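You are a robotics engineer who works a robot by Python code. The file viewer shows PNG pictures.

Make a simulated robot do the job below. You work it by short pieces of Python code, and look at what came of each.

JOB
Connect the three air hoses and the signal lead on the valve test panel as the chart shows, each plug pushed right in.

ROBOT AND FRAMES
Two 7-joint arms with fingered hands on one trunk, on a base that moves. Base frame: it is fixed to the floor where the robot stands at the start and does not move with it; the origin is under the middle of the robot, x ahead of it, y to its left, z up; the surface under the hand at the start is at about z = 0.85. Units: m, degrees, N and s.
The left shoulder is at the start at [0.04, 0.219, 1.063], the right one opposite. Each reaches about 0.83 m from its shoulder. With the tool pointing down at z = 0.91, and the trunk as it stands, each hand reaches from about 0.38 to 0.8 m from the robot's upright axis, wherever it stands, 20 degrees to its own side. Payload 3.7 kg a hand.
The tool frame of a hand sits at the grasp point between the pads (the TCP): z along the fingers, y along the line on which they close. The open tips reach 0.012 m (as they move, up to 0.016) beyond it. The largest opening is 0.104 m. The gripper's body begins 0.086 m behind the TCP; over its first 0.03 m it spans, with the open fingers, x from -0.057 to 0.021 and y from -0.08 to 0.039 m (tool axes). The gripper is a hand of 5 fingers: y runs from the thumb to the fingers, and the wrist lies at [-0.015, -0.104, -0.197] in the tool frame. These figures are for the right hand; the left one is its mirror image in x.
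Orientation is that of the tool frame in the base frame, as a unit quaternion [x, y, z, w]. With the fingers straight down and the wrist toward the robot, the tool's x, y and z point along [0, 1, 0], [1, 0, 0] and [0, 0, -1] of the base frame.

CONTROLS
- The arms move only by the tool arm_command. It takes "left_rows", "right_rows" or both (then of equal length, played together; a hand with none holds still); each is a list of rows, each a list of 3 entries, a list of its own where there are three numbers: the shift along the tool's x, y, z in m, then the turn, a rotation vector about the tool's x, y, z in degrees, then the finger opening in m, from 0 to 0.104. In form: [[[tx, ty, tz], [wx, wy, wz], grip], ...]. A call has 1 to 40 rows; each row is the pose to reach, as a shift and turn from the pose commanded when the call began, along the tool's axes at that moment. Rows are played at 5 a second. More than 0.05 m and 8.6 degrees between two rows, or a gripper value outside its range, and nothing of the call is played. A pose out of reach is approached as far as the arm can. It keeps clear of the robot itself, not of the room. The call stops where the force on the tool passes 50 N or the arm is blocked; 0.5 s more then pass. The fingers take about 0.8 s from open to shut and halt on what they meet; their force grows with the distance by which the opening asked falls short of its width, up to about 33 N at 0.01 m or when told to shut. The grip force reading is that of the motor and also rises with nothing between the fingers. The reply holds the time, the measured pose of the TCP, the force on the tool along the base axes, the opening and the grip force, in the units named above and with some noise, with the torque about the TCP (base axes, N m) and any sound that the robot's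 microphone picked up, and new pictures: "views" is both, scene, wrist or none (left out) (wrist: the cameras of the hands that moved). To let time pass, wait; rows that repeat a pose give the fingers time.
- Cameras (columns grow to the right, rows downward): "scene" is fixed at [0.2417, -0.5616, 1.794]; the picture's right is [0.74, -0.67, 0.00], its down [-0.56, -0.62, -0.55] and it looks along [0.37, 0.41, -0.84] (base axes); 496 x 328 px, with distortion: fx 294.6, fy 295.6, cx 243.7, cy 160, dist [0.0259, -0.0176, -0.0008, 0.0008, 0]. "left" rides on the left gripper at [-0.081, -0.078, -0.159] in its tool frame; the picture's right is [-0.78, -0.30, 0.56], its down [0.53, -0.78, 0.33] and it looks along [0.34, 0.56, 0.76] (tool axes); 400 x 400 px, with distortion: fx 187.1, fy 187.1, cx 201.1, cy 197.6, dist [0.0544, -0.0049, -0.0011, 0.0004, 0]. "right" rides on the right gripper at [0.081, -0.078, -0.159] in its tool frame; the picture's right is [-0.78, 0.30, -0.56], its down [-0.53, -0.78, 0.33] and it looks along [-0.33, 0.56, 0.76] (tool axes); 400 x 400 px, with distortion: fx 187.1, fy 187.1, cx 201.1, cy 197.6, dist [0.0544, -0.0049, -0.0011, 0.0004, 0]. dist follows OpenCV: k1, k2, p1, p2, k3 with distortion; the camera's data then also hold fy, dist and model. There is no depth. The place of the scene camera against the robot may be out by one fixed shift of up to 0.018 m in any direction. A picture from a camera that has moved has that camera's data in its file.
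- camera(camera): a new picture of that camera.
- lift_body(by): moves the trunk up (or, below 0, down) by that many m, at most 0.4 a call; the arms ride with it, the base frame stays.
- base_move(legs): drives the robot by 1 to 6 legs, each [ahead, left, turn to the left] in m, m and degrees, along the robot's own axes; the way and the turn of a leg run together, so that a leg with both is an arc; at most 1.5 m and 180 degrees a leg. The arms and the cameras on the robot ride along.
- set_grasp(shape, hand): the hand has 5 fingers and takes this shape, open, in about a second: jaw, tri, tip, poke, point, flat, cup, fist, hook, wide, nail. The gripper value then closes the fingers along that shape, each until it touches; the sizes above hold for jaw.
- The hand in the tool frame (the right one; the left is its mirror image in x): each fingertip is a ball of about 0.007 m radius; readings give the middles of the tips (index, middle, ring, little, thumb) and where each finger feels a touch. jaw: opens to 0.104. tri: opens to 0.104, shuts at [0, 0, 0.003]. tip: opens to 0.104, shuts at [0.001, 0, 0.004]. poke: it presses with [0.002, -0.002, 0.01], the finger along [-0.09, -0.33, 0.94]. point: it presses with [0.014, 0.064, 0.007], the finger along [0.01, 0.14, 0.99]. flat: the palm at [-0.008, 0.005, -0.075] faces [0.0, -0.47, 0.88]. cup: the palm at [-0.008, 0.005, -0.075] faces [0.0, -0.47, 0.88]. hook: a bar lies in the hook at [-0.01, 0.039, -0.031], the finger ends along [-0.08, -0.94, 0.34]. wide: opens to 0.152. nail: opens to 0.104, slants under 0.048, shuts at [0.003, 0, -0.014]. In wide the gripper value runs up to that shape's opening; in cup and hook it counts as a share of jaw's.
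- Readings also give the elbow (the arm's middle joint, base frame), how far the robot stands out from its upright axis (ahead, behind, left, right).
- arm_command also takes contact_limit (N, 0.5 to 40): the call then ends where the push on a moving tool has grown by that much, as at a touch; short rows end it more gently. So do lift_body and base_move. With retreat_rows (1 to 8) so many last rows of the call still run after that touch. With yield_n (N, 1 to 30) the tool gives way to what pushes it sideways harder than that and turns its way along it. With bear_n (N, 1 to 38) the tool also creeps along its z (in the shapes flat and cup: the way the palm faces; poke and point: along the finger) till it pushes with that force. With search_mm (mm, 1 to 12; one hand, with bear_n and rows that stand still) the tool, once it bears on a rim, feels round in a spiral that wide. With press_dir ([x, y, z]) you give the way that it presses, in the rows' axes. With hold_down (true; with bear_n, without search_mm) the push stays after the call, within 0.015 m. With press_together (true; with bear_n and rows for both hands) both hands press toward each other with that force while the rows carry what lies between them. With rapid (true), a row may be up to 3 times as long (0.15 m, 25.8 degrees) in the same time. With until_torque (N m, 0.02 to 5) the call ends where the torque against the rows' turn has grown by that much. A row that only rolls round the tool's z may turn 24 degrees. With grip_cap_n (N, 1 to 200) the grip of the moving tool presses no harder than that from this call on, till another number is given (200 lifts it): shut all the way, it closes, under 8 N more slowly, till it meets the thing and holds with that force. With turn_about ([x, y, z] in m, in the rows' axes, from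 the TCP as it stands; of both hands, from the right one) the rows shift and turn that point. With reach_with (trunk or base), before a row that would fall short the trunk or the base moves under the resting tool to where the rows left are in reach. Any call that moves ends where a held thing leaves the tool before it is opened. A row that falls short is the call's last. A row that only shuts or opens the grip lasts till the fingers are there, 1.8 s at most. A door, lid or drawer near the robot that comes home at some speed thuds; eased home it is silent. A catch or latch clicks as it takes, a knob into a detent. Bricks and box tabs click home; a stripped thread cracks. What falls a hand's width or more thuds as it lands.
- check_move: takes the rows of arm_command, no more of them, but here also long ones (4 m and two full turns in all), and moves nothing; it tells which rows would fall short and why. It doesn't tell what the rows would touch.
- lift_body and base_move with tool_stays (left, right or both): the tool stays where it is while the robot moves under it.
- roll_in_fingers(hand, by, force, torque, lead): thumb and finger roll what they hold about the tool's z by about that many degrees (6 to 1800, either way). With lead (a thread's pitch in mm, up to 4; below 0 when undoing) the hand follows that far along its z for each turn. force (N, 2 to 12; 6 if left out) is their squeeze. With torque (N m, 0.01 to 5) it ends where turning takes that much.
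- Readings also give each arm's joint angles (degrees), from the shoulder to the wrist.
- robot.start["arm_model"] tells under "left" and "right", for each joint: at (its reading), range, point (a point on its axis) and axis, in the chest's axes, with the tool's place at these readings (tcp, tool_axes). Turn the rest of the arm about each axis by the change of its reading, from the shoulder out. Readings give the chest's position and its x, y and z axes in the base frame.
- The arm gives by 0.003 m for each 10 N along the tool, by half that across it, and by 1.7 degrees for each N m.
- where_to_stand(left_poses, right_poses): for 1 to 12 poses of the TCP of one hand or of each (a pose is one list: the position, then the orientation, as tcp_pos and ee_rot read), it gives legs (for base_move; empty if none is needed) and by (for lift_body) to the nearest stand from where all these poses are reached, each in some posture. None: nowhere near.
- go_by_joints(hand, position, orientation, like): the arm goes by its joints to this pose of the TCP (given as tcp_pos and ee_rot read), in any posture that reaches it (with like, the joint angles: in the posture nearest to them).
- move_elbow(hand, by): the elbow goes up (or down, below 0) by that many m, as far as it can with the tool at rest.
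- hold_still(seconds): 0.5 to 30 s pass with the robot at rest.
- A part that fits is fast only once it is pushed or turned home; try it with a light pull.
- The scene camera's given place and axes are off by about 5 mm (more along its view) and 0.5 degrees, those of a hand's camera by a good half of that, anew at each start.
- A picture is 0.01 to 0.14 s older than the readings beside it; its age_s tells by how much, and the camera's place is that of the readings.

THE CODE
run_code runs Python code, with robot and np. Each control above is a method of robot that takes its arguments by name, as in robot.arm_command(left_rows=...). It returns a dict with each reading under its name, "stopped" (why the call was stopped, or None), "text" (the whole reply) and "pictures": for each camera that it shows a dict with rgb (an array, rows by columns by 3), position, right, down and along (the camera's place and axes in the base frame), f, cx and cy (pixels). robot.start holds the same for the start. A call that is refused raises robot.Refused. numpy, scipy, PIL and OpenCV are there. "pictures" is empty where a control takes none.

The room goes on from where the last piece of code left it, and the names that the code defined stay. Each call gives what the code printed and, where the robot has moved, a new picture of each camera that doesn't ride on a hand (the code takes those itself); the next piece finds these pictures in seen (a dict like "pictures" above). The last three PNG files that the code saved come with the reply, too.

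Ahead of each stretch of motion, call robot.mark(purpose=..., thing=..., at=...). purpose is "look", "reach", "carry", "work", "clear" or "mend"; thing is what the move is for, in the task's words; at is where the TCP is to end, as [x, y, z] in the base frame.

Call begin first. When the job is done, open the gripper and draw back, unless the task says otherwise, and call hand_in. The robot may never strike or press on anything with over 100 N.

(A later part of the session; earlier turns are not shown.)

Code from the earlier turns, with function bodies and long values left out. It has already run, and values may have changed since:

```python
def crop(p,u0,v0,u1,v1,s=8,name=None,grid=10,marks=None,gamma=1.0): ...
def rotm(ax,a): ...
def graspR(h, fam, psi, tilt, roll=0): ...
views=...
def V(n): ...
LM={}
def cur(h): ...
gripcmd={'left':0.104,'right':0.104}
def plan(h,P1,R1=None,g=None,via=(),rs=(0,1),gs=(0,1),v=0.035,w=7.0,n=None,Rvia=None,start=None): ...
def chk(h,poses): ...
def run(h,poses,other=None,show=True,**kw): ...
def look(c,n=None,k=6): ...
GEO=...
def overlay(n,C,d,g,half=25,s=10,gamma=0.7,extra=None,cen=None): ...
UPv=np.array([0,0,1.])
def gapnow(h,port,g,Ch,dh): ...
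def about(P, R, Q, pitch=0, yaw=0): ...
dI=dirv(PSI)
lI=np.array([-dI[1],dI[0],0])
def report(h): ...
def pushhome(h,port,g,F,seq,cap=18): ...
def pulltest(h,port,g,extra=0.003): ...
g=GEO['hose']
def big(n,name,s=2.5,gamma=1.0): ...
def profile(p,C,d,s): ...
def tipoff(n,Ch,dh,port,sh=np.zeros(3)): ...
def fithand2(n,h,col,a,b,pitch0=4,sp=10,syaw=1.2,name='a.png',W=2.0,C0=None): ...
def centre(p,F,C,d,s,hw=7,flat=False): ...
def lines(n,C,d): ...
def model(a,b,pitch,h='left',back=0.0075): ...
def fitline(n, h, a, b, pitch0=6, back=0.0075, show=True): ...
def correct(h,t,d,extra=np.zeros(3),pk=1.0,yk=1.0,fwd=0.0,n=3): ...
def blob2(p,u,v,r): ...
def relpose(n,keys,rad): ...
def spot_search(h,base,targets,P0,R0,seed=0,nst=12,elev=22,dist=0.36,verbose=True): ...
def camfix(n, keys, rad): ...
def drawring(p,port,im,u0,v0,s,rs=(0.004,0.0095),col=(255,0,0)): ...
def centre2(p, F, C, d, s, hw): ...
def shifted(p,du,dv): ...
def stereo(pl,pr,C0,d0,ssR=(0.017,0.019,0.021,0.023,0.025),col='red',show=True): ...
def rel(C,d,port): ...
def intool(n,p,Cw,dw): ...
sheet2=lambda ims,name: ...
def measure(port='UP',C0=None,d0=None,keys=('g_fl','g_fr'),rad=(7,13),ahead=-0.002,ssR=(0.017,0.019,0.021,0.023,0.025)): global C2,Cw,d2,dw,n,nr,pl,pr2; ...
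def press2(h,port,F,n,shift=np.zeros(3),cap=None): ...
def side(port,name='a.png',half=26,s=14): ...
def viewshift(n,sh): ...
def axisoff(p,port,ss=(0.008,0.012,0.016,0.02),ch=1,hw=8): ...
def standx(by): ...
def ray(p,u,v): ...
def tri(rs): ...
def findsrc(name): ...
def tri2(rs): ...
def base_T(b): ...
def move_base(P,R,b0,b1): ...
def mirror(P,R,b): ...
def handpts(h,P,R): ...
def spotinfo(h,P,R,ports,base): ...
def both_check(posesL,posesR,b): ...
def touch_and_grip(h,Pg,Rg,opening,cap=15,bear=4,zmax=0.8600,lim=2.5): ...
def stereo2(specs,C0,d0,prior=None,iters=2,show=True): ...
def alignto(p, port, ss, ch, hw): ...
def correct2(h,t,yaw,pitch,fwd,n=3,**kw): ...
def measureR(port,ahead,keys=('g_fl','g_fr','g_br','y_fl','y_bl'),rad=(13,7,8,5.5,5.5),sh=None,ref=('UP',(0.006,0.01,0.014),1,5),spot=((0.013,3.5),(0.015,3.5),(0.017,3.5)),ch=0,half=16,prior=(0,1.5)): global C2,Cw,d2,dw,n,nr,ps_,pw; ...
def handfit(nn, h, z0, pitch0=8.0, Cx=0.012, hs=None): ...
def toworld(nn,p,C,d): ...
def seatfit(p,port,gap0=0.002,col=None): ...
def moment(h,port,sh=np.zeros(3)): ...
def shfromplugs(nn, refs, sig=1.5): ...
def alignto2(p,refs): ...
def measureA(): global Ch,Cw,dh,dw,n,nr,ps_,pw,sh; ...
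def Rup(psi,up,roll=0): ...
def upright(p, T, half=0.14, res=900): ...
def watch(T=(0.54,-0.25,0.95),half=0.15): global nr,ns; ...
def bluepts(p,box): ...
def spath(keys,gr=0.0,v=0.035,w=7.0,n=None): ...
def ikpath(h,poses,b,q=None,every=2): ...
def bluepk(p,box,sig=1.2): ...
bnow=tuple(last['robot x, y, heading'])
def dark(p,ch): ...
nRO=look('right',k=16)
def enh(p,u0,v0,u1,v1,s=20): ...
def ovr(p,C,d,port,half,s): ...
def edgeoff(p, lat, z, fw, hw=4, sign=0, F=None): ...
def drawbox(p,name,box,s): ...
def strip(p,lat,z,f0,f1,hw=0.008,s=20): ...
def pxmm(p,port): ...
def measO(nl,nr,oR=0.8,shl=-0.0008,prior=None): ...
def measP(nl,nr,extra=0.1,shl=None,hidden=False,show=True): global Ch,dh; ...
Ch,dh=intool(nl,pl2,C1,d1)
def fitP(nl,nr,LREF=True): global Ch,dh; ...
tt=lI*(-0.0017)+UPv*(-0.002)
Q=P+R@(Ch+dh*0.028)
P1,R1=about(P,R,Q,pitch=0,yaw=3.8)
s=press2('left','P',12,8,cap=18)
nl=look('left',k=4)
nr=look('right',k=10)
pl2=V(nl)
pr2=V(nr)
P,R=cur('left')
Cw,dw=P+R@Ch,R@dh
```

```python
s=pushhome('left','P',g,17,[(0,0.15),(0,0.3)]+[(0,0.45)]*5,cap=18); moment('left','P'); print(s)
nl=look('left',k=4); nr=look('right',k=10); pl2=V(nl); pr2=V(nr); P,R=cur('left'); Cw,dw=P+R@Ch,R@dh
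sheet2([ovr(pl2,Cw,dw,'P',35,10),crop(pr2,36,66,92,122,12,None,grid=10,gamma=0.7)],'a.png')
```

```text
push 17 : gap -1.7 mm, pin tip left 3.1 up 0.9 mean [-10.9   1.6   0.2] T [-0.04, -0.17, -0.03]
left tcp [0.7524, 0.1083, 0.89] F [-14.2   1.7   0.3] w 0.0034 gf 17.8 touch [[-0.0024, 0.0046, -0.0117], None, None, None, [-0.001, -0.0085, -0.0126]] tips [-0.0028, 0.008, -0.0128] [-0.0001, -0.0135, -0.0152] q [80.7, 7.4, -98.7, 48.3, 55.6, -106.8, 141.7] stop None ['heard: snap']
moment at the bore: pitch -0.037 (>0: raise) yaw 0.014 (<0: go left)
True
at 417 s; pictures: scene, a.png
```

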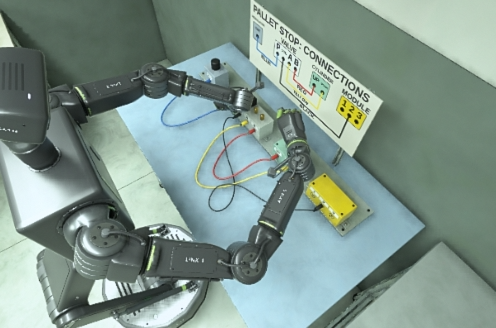

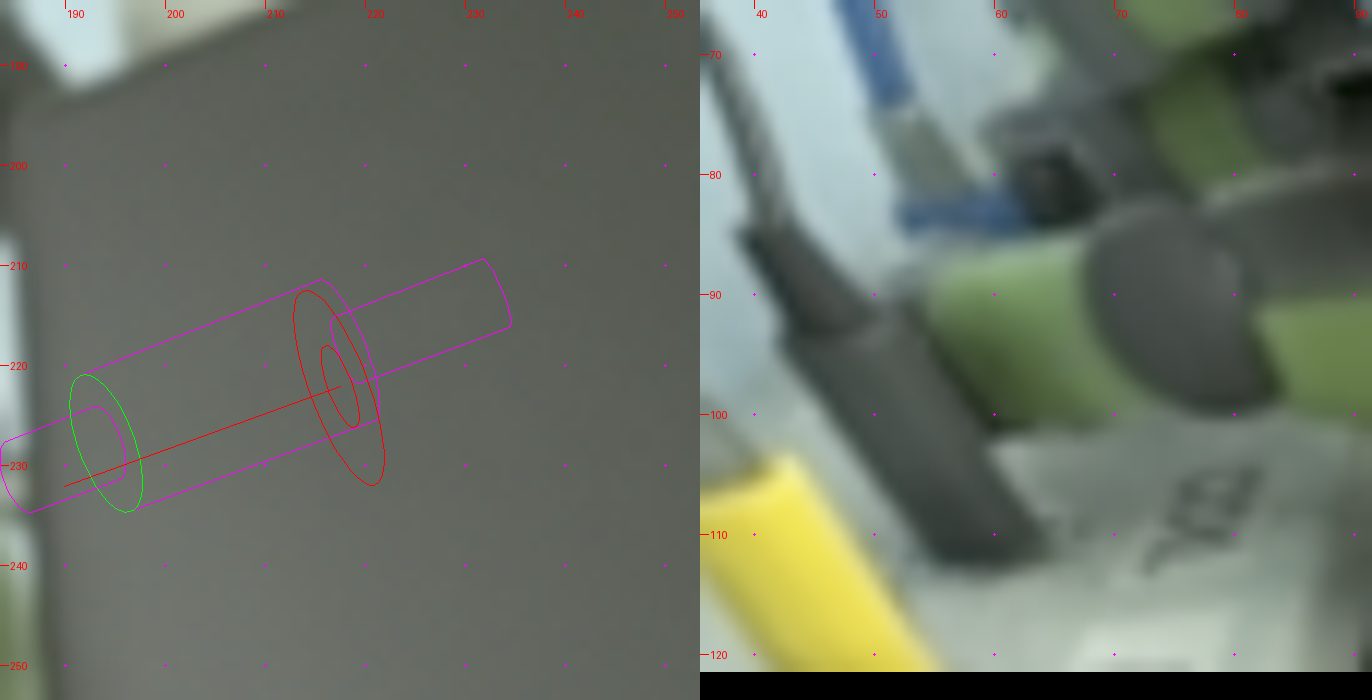

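```python
robot.mark(purpose="work",thing="blue hose plug in P, light pull check",at=[float(a) for a in cur('left')[0]-dI*0.004])
pulltest('left','P',g,extra=0.002); print(gapnow('left','P',g,Ch,dh))
nr=look('right',k=10); pr2=V(nr)
im=overlay(pr2,LM['P']-dI*0.0135,dI,g,half=28,s=12,cen=(64,94))
sheet2([im,crop(pr2,36,66,92,122,12,None,grid=10,gamma=0.7)],'a.png')
```

```text
pull: moved back 2.0 mm F [ 5.7  0.9 -0.6] mean [ 5.1  1.6 -0.1]
left tcp [0.7502, 0.1069, 0.8885] F [ 5.7  0.9 -0.6] w 0.003 gf 18.0 touch [[-0.0031, 0.0042, -0.0124], None, None, None, [-0.0036, -0.0099, -0.0125]] tips [-0.0028, 0.008, -0.0128] [-0.0032, -0.0143, -0.0135] q [80.8, 9.1, -98.1, 52.3, 55.5, -108.2, 143.8] stop None []
gap 0.3 mm, pin tip left 1.3 up -0.5
at 418 s; pictures: scene, a.png
```

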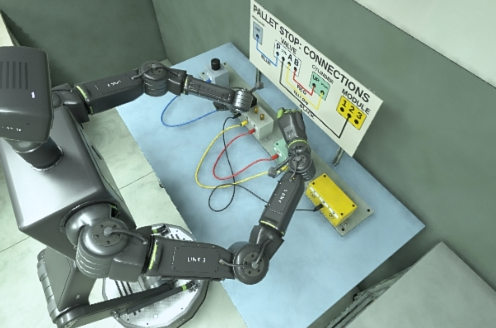

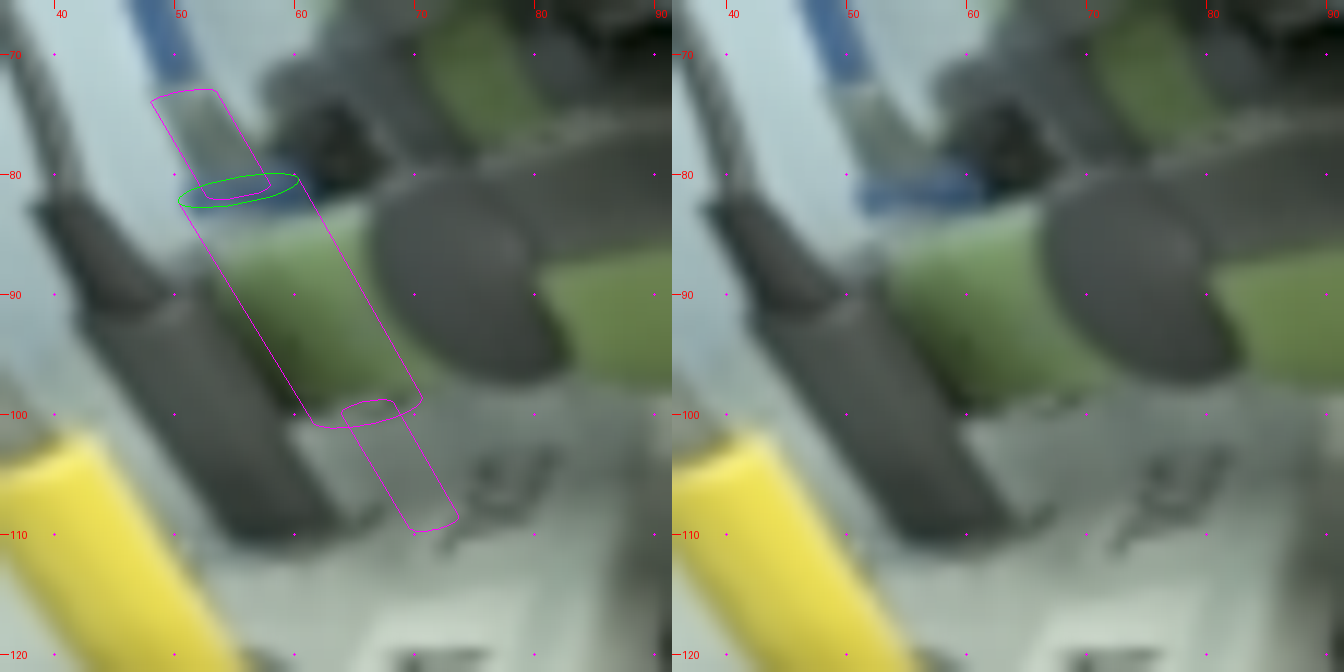

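```python
P,R=cur('left')
rel_=[(P+dI*0.0012,R,0.011),(P+dI*0.0012,R,0.0165),(P+dI*0.001+UPv*0.002,R,0.0175),(P-dI*0.001+UPv*0.010,R,0.0175),(P-dI*0.005+UPv*0.022,R,0.0175)]
PE=np.array([0.60,0.21,1.04]); RE=graspR('left','I',-30,14)
go=plan('left',PE,RE,None,via=[P-dI*0.03+UPv*0.09],start=rel_[-1][:2],v=0.032,rs=(0.1,1))
go=[(a,b,float(0.0175+(0.06-0.0175)*np.clip((i-1)/(len(go)-3),0,1))) for i,(a,b,c) in enumerate(go)]
L_=rel_+go
ok,o=both_check(L_,[(*cur('right'),gripcmd['right'])]*len(L_),bnow)
if ok:
    robot.mark(purpose="clear",thing="blue hose plug in P",at=[float(a) for a in PE])
    r=run('left',L_,show=False); report('left')
    nl=look('left',k=8); nr=look('right',k=12); ns=look('scene',k=8)
    crop(V(nr),5,40,125,160,8,'a.png',grid=0,gamma=0.85); big(nl,'b.png',2.5); big(ns,'c.png',2.5)
```

```text
14 every row is in reach
gap 0.06; L low over panel 0.914, fwd 0.080; R low 1.016, fwd 0.080
left tcp [0.5976, 0.2105, 1.0396] F [0.  0.4 1. ] w 0.0595 gf 0.1 touch None tips [-0.0001, 0.0372, -0.0048] [-0.0003, -0.0385, -0.0057] q [110.7, 57.0, -104.9, 129.6, 66.3, -104.9, 140.7] stop None []
at 423 s; pictures: scene, a.png, b.png, c.png
```

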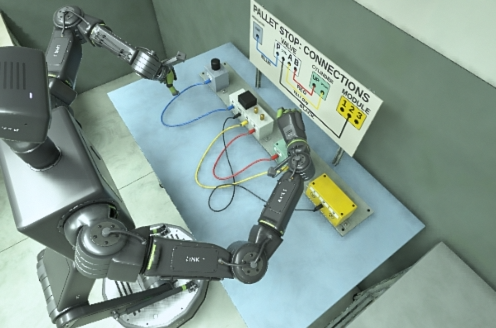

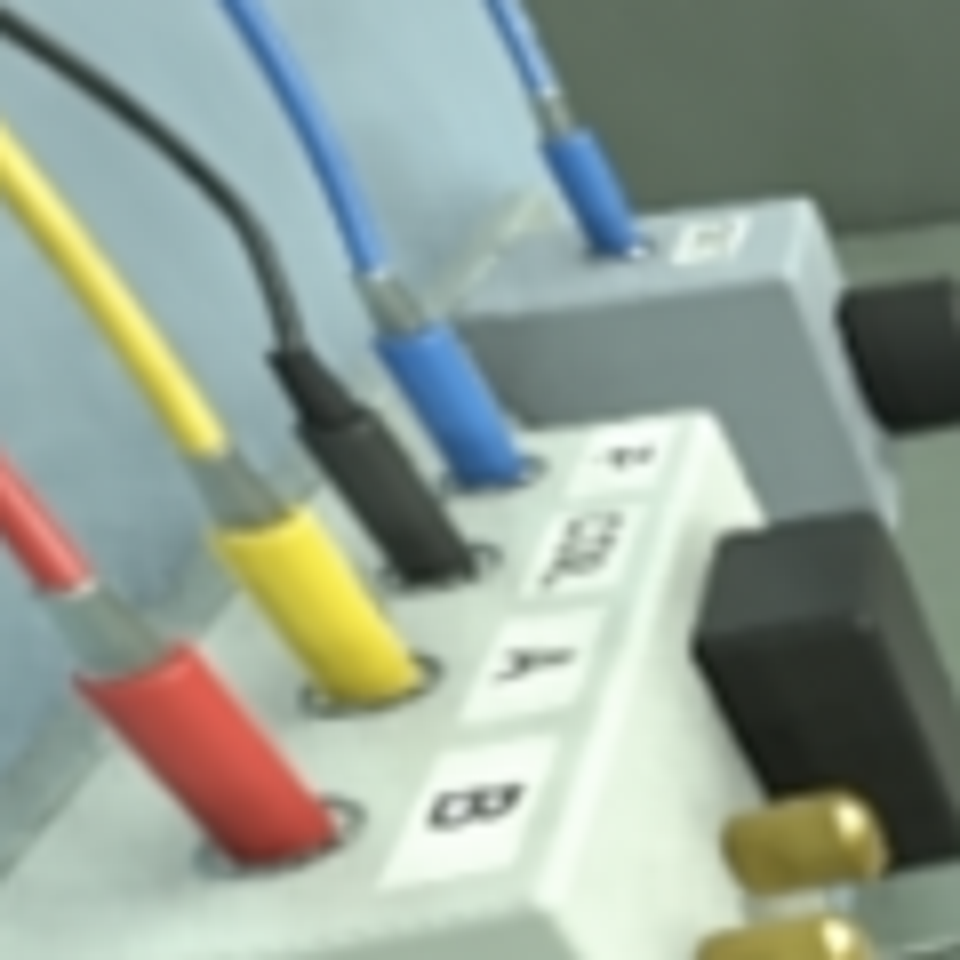

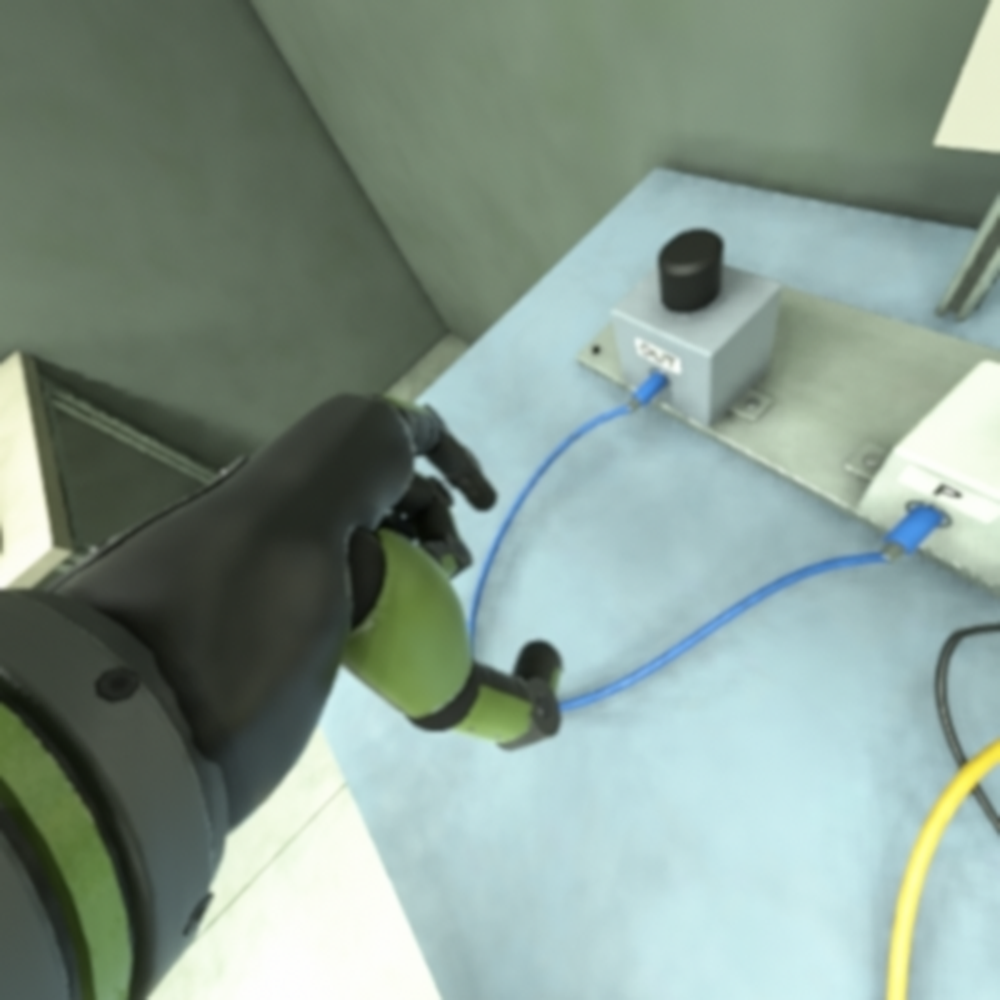

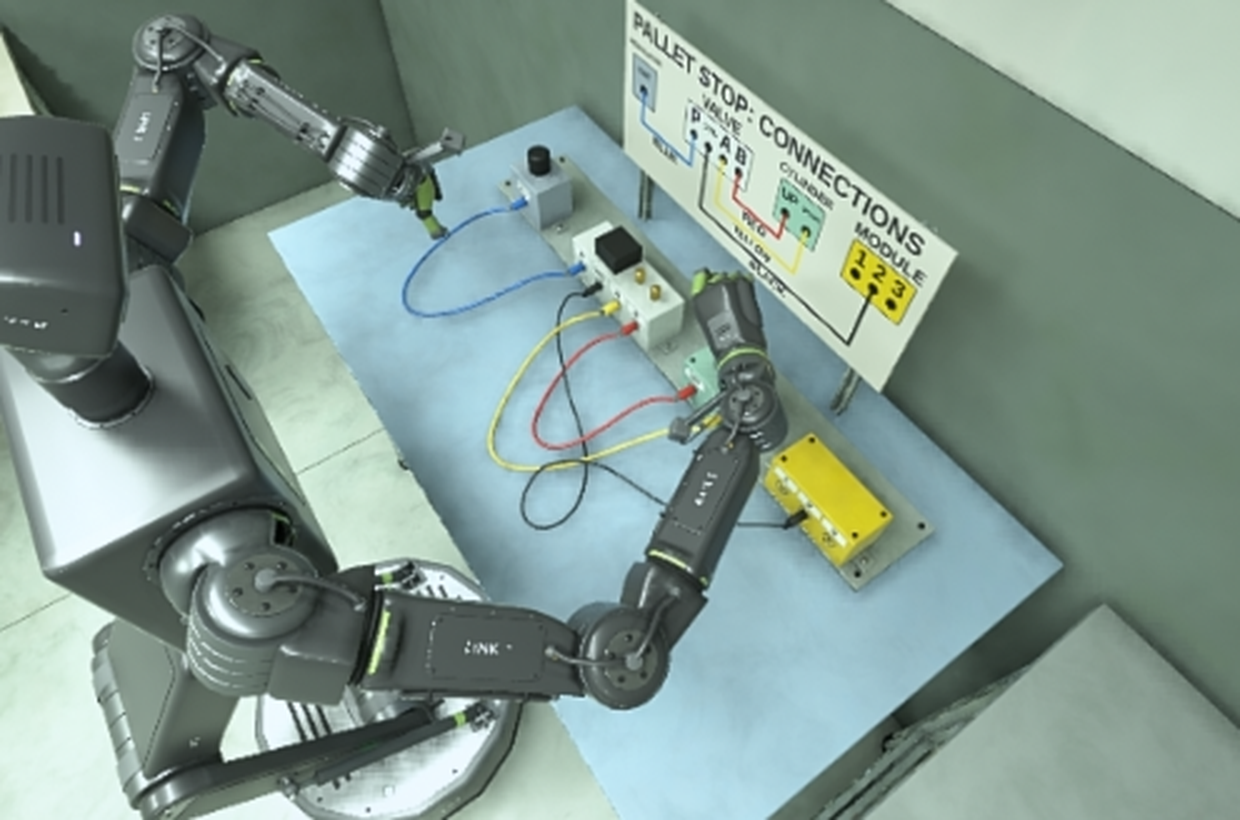

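```python
P,R=cur('right')
for df,dl,dz,yaw in [(-0.16,-0.24,0.01,0),(-0.16,-0.26,0.01,-15),(-0.14,-0.28,0.01,-10)]:
    P1=P+dI*df+lI*dl+UPv*dz; R1=rotm(UPv,np.radians(yaw))@R; print(df,dl,yaw); spotinfo('right',P1,R1,['M2','DOWN','UP'],bnow)
    chk('right',plan('right',P1,R1,0.06))
for k in ['COIL','A','B','P','OUT']:
    gg=GEO['black'] if k=='COIL' else g
    globals()['o'+k]=overlay(shifted(V(nr),0.0,-1.3),LM[k]-dI*(gg['L']/2),dI,gg,half=20,s=7)
sheet2([oOUT,oP,oCOIL,oA,oB],'a.png')
```

```text
-0.16 -0.24 0
M2 px 87 321 d 0.32 el 27 az 71
DOWN px 100 215 d 0.41 el 21 az 44
UP px 102 194 d 0.45 el 19 az 39
Traceback (most recent call last):
  File "code225", line 4, in <module>
    P1=P+dI*df+lI*dl+UPv*dz; R1=rotm(UPv,np.radians(yaw))@R; print(df,dl,yaw); spotinfo('right',P1,R1,['M2','DOWN','UP'],bnow)
                                                                               ~~~~~~~~^^^^^^^^^^^^^^^^^^^^^^^^^^^^^^^^^^^^^^^
  File "code134", line 16, in spotinfo
    print('TCP',np.round(P,3),'cam',np.round(cam,3),'max fwd %.3f'%f.max(),'min z over panel %.3f'%z[f>-0.02].min(),'min z %.3f'%z.min())
                                                                                                   ~~~~~~~~~~~~~~^^
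ValueError: zero-size array to reduction operation minimum which has no identity
at 423 s; pictures: none, as the robot has not moved
```

```python
P,R=cur('right'); P1=P-dI*0.16-lI*0.24+UPv*0.01
rp=plan('right',P1,R,0.06,via=[P-dI*0.09-lI*0.10+UPv*0.015]); ok,o=both_check([(*cur('left'),gripcmd['left'])]*len(rp),rp,bnow)
if ok:
    robot.mark(purpose="clear",thing="right hand, away from the test panel",at=[float(a) for a in P1])
    r=run('right',rp,show=False); report('right')
    nr=look('right',k=12); ns=look('scene',k=10)
    big(nr,'a.png',2.5); big(ns,'c.png',2.5)
    ims=[]
    for k in ['M2','DOWN','UP']:
        gg=GEO['black'] if k=='M2' else g
        ims.append(overlay(nr,LM[k]-dI*(gg['L']/2),dI,gg,half=22,s=10))
    sheet2(ims,'b.png')
```

```text
11 every row is in reach
gap 0.29; L low over panel 9.000, fwd -0.149; R low 1.018, fwd 0.072
right tcp [0.5935, -0.4007, 1.059] F [ 0.1  1.3 -0.1] w 0.0597 gf 0.1 touch None tips [-0.0007, 0.0374, -0.006] [0.0005, -0.0379, -0.0058] q [28.2, 74.4, -28.2, 90.1, -20.1, 51.5, 53.4] stop None []
at 426 s; pictures: scene, a.png, c.png, b.png
```

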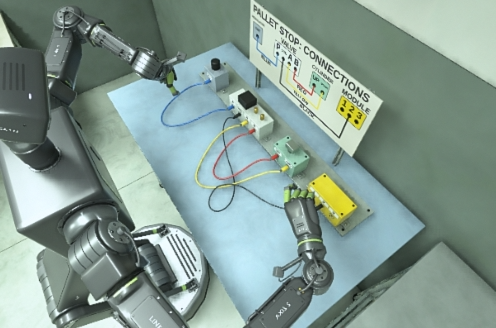

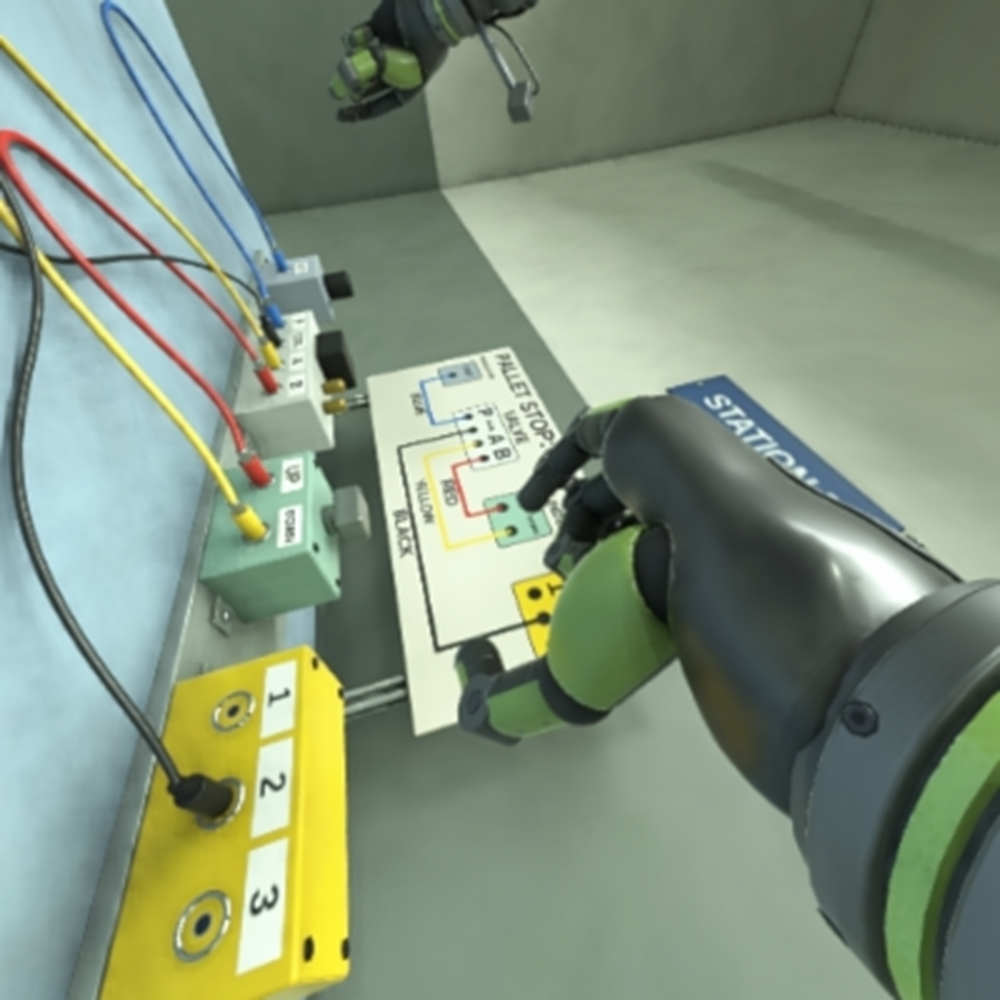

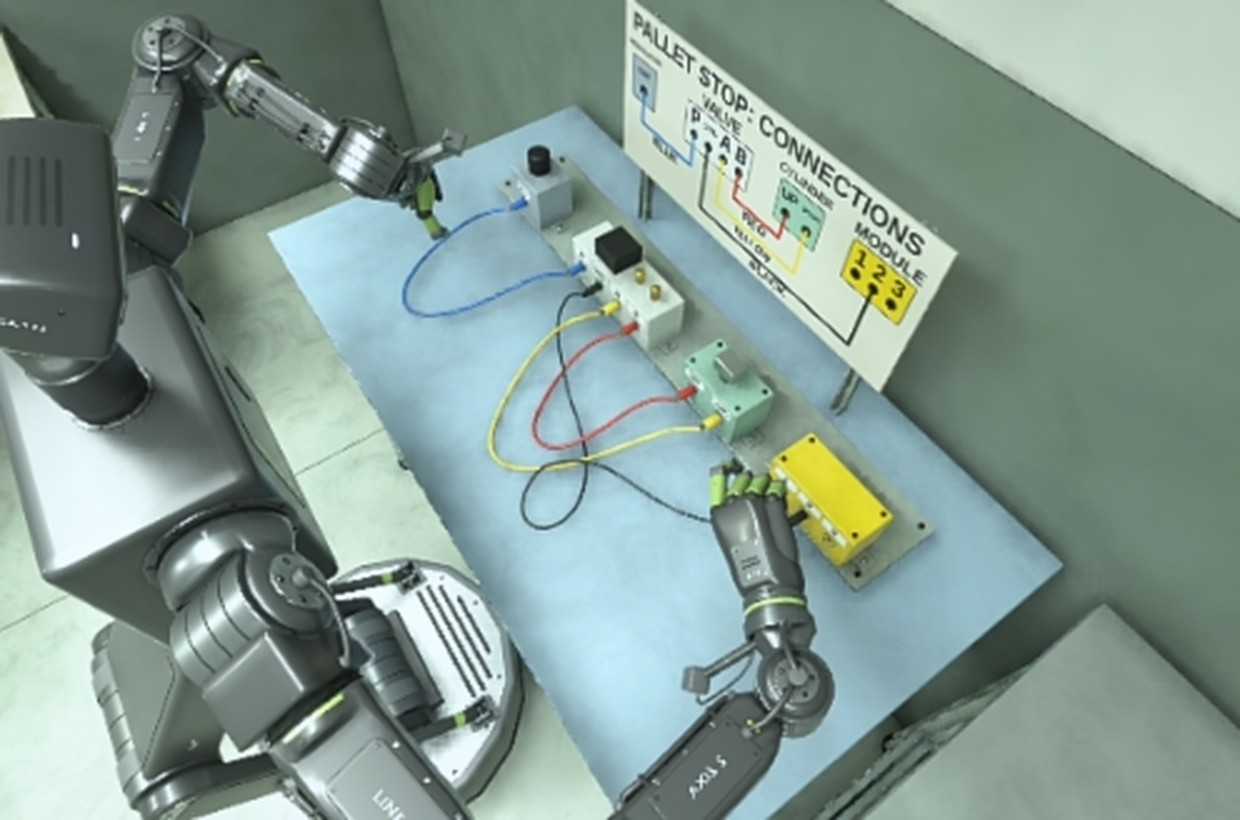

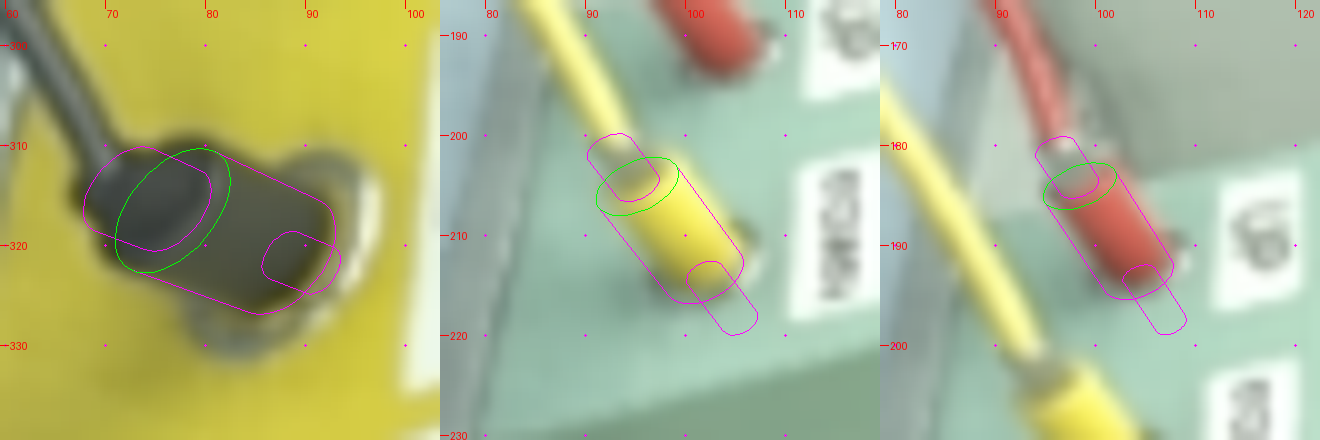

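```python
gg=GEO['black']
nside=[k for k in views if k.startswith('R')][-2]
ims=[crop(V('R191'),68,195,112,245,12,None,grid=0,gamma=0.8),overlay('R191',LM['M2']-dI*gg['L']/2,dI,gg,half=25,s=12),crop(V(nRO),15,95,70,150,11,None,grid=0,gamma=0.7)]
sheet2(ims,'a.png')
sheet2([overlay(shifted(V(nside),0.0,-1.3),LM[k]-dI*((gg if k=='COIL' else g)['L']/2),dI,gg if k=='COIL' else g,half=20,s=7) for k in ['OUT','P','COIL','A','B']],'b.png')
```

```text
at 426 s; pictures: a.png, b.png
```

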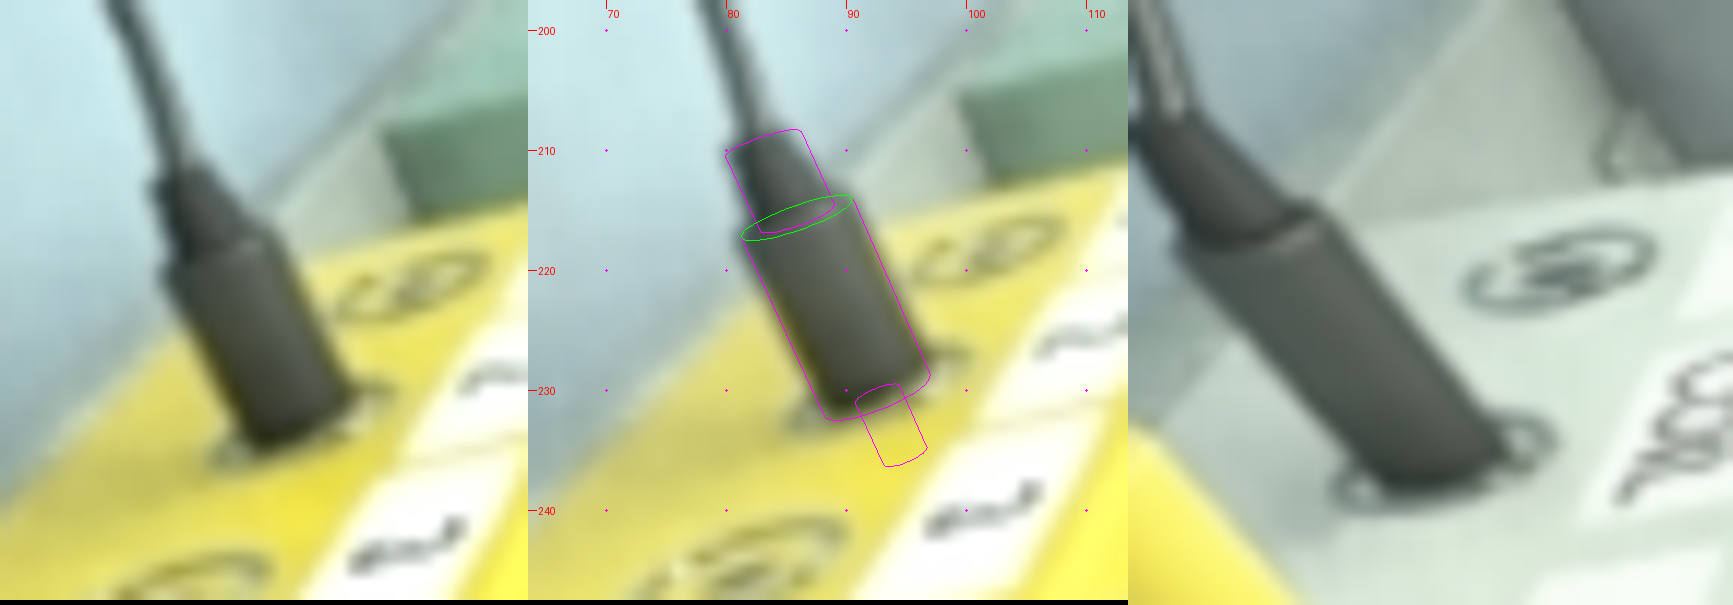

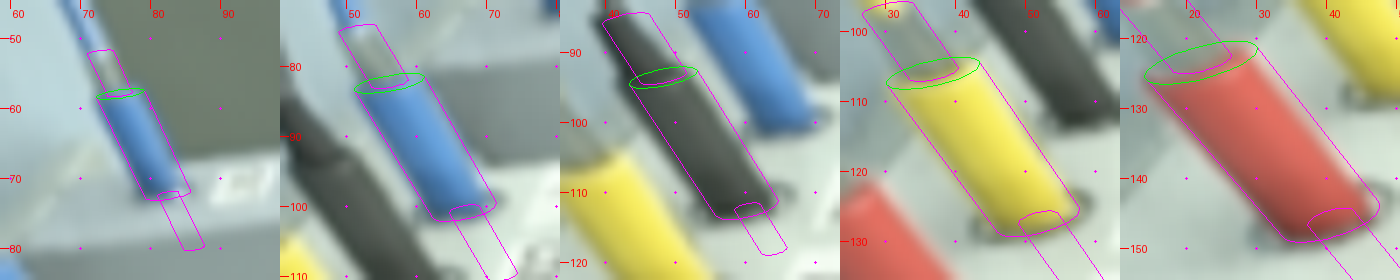

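Request:
hand_in()

```text
Handed in.
```

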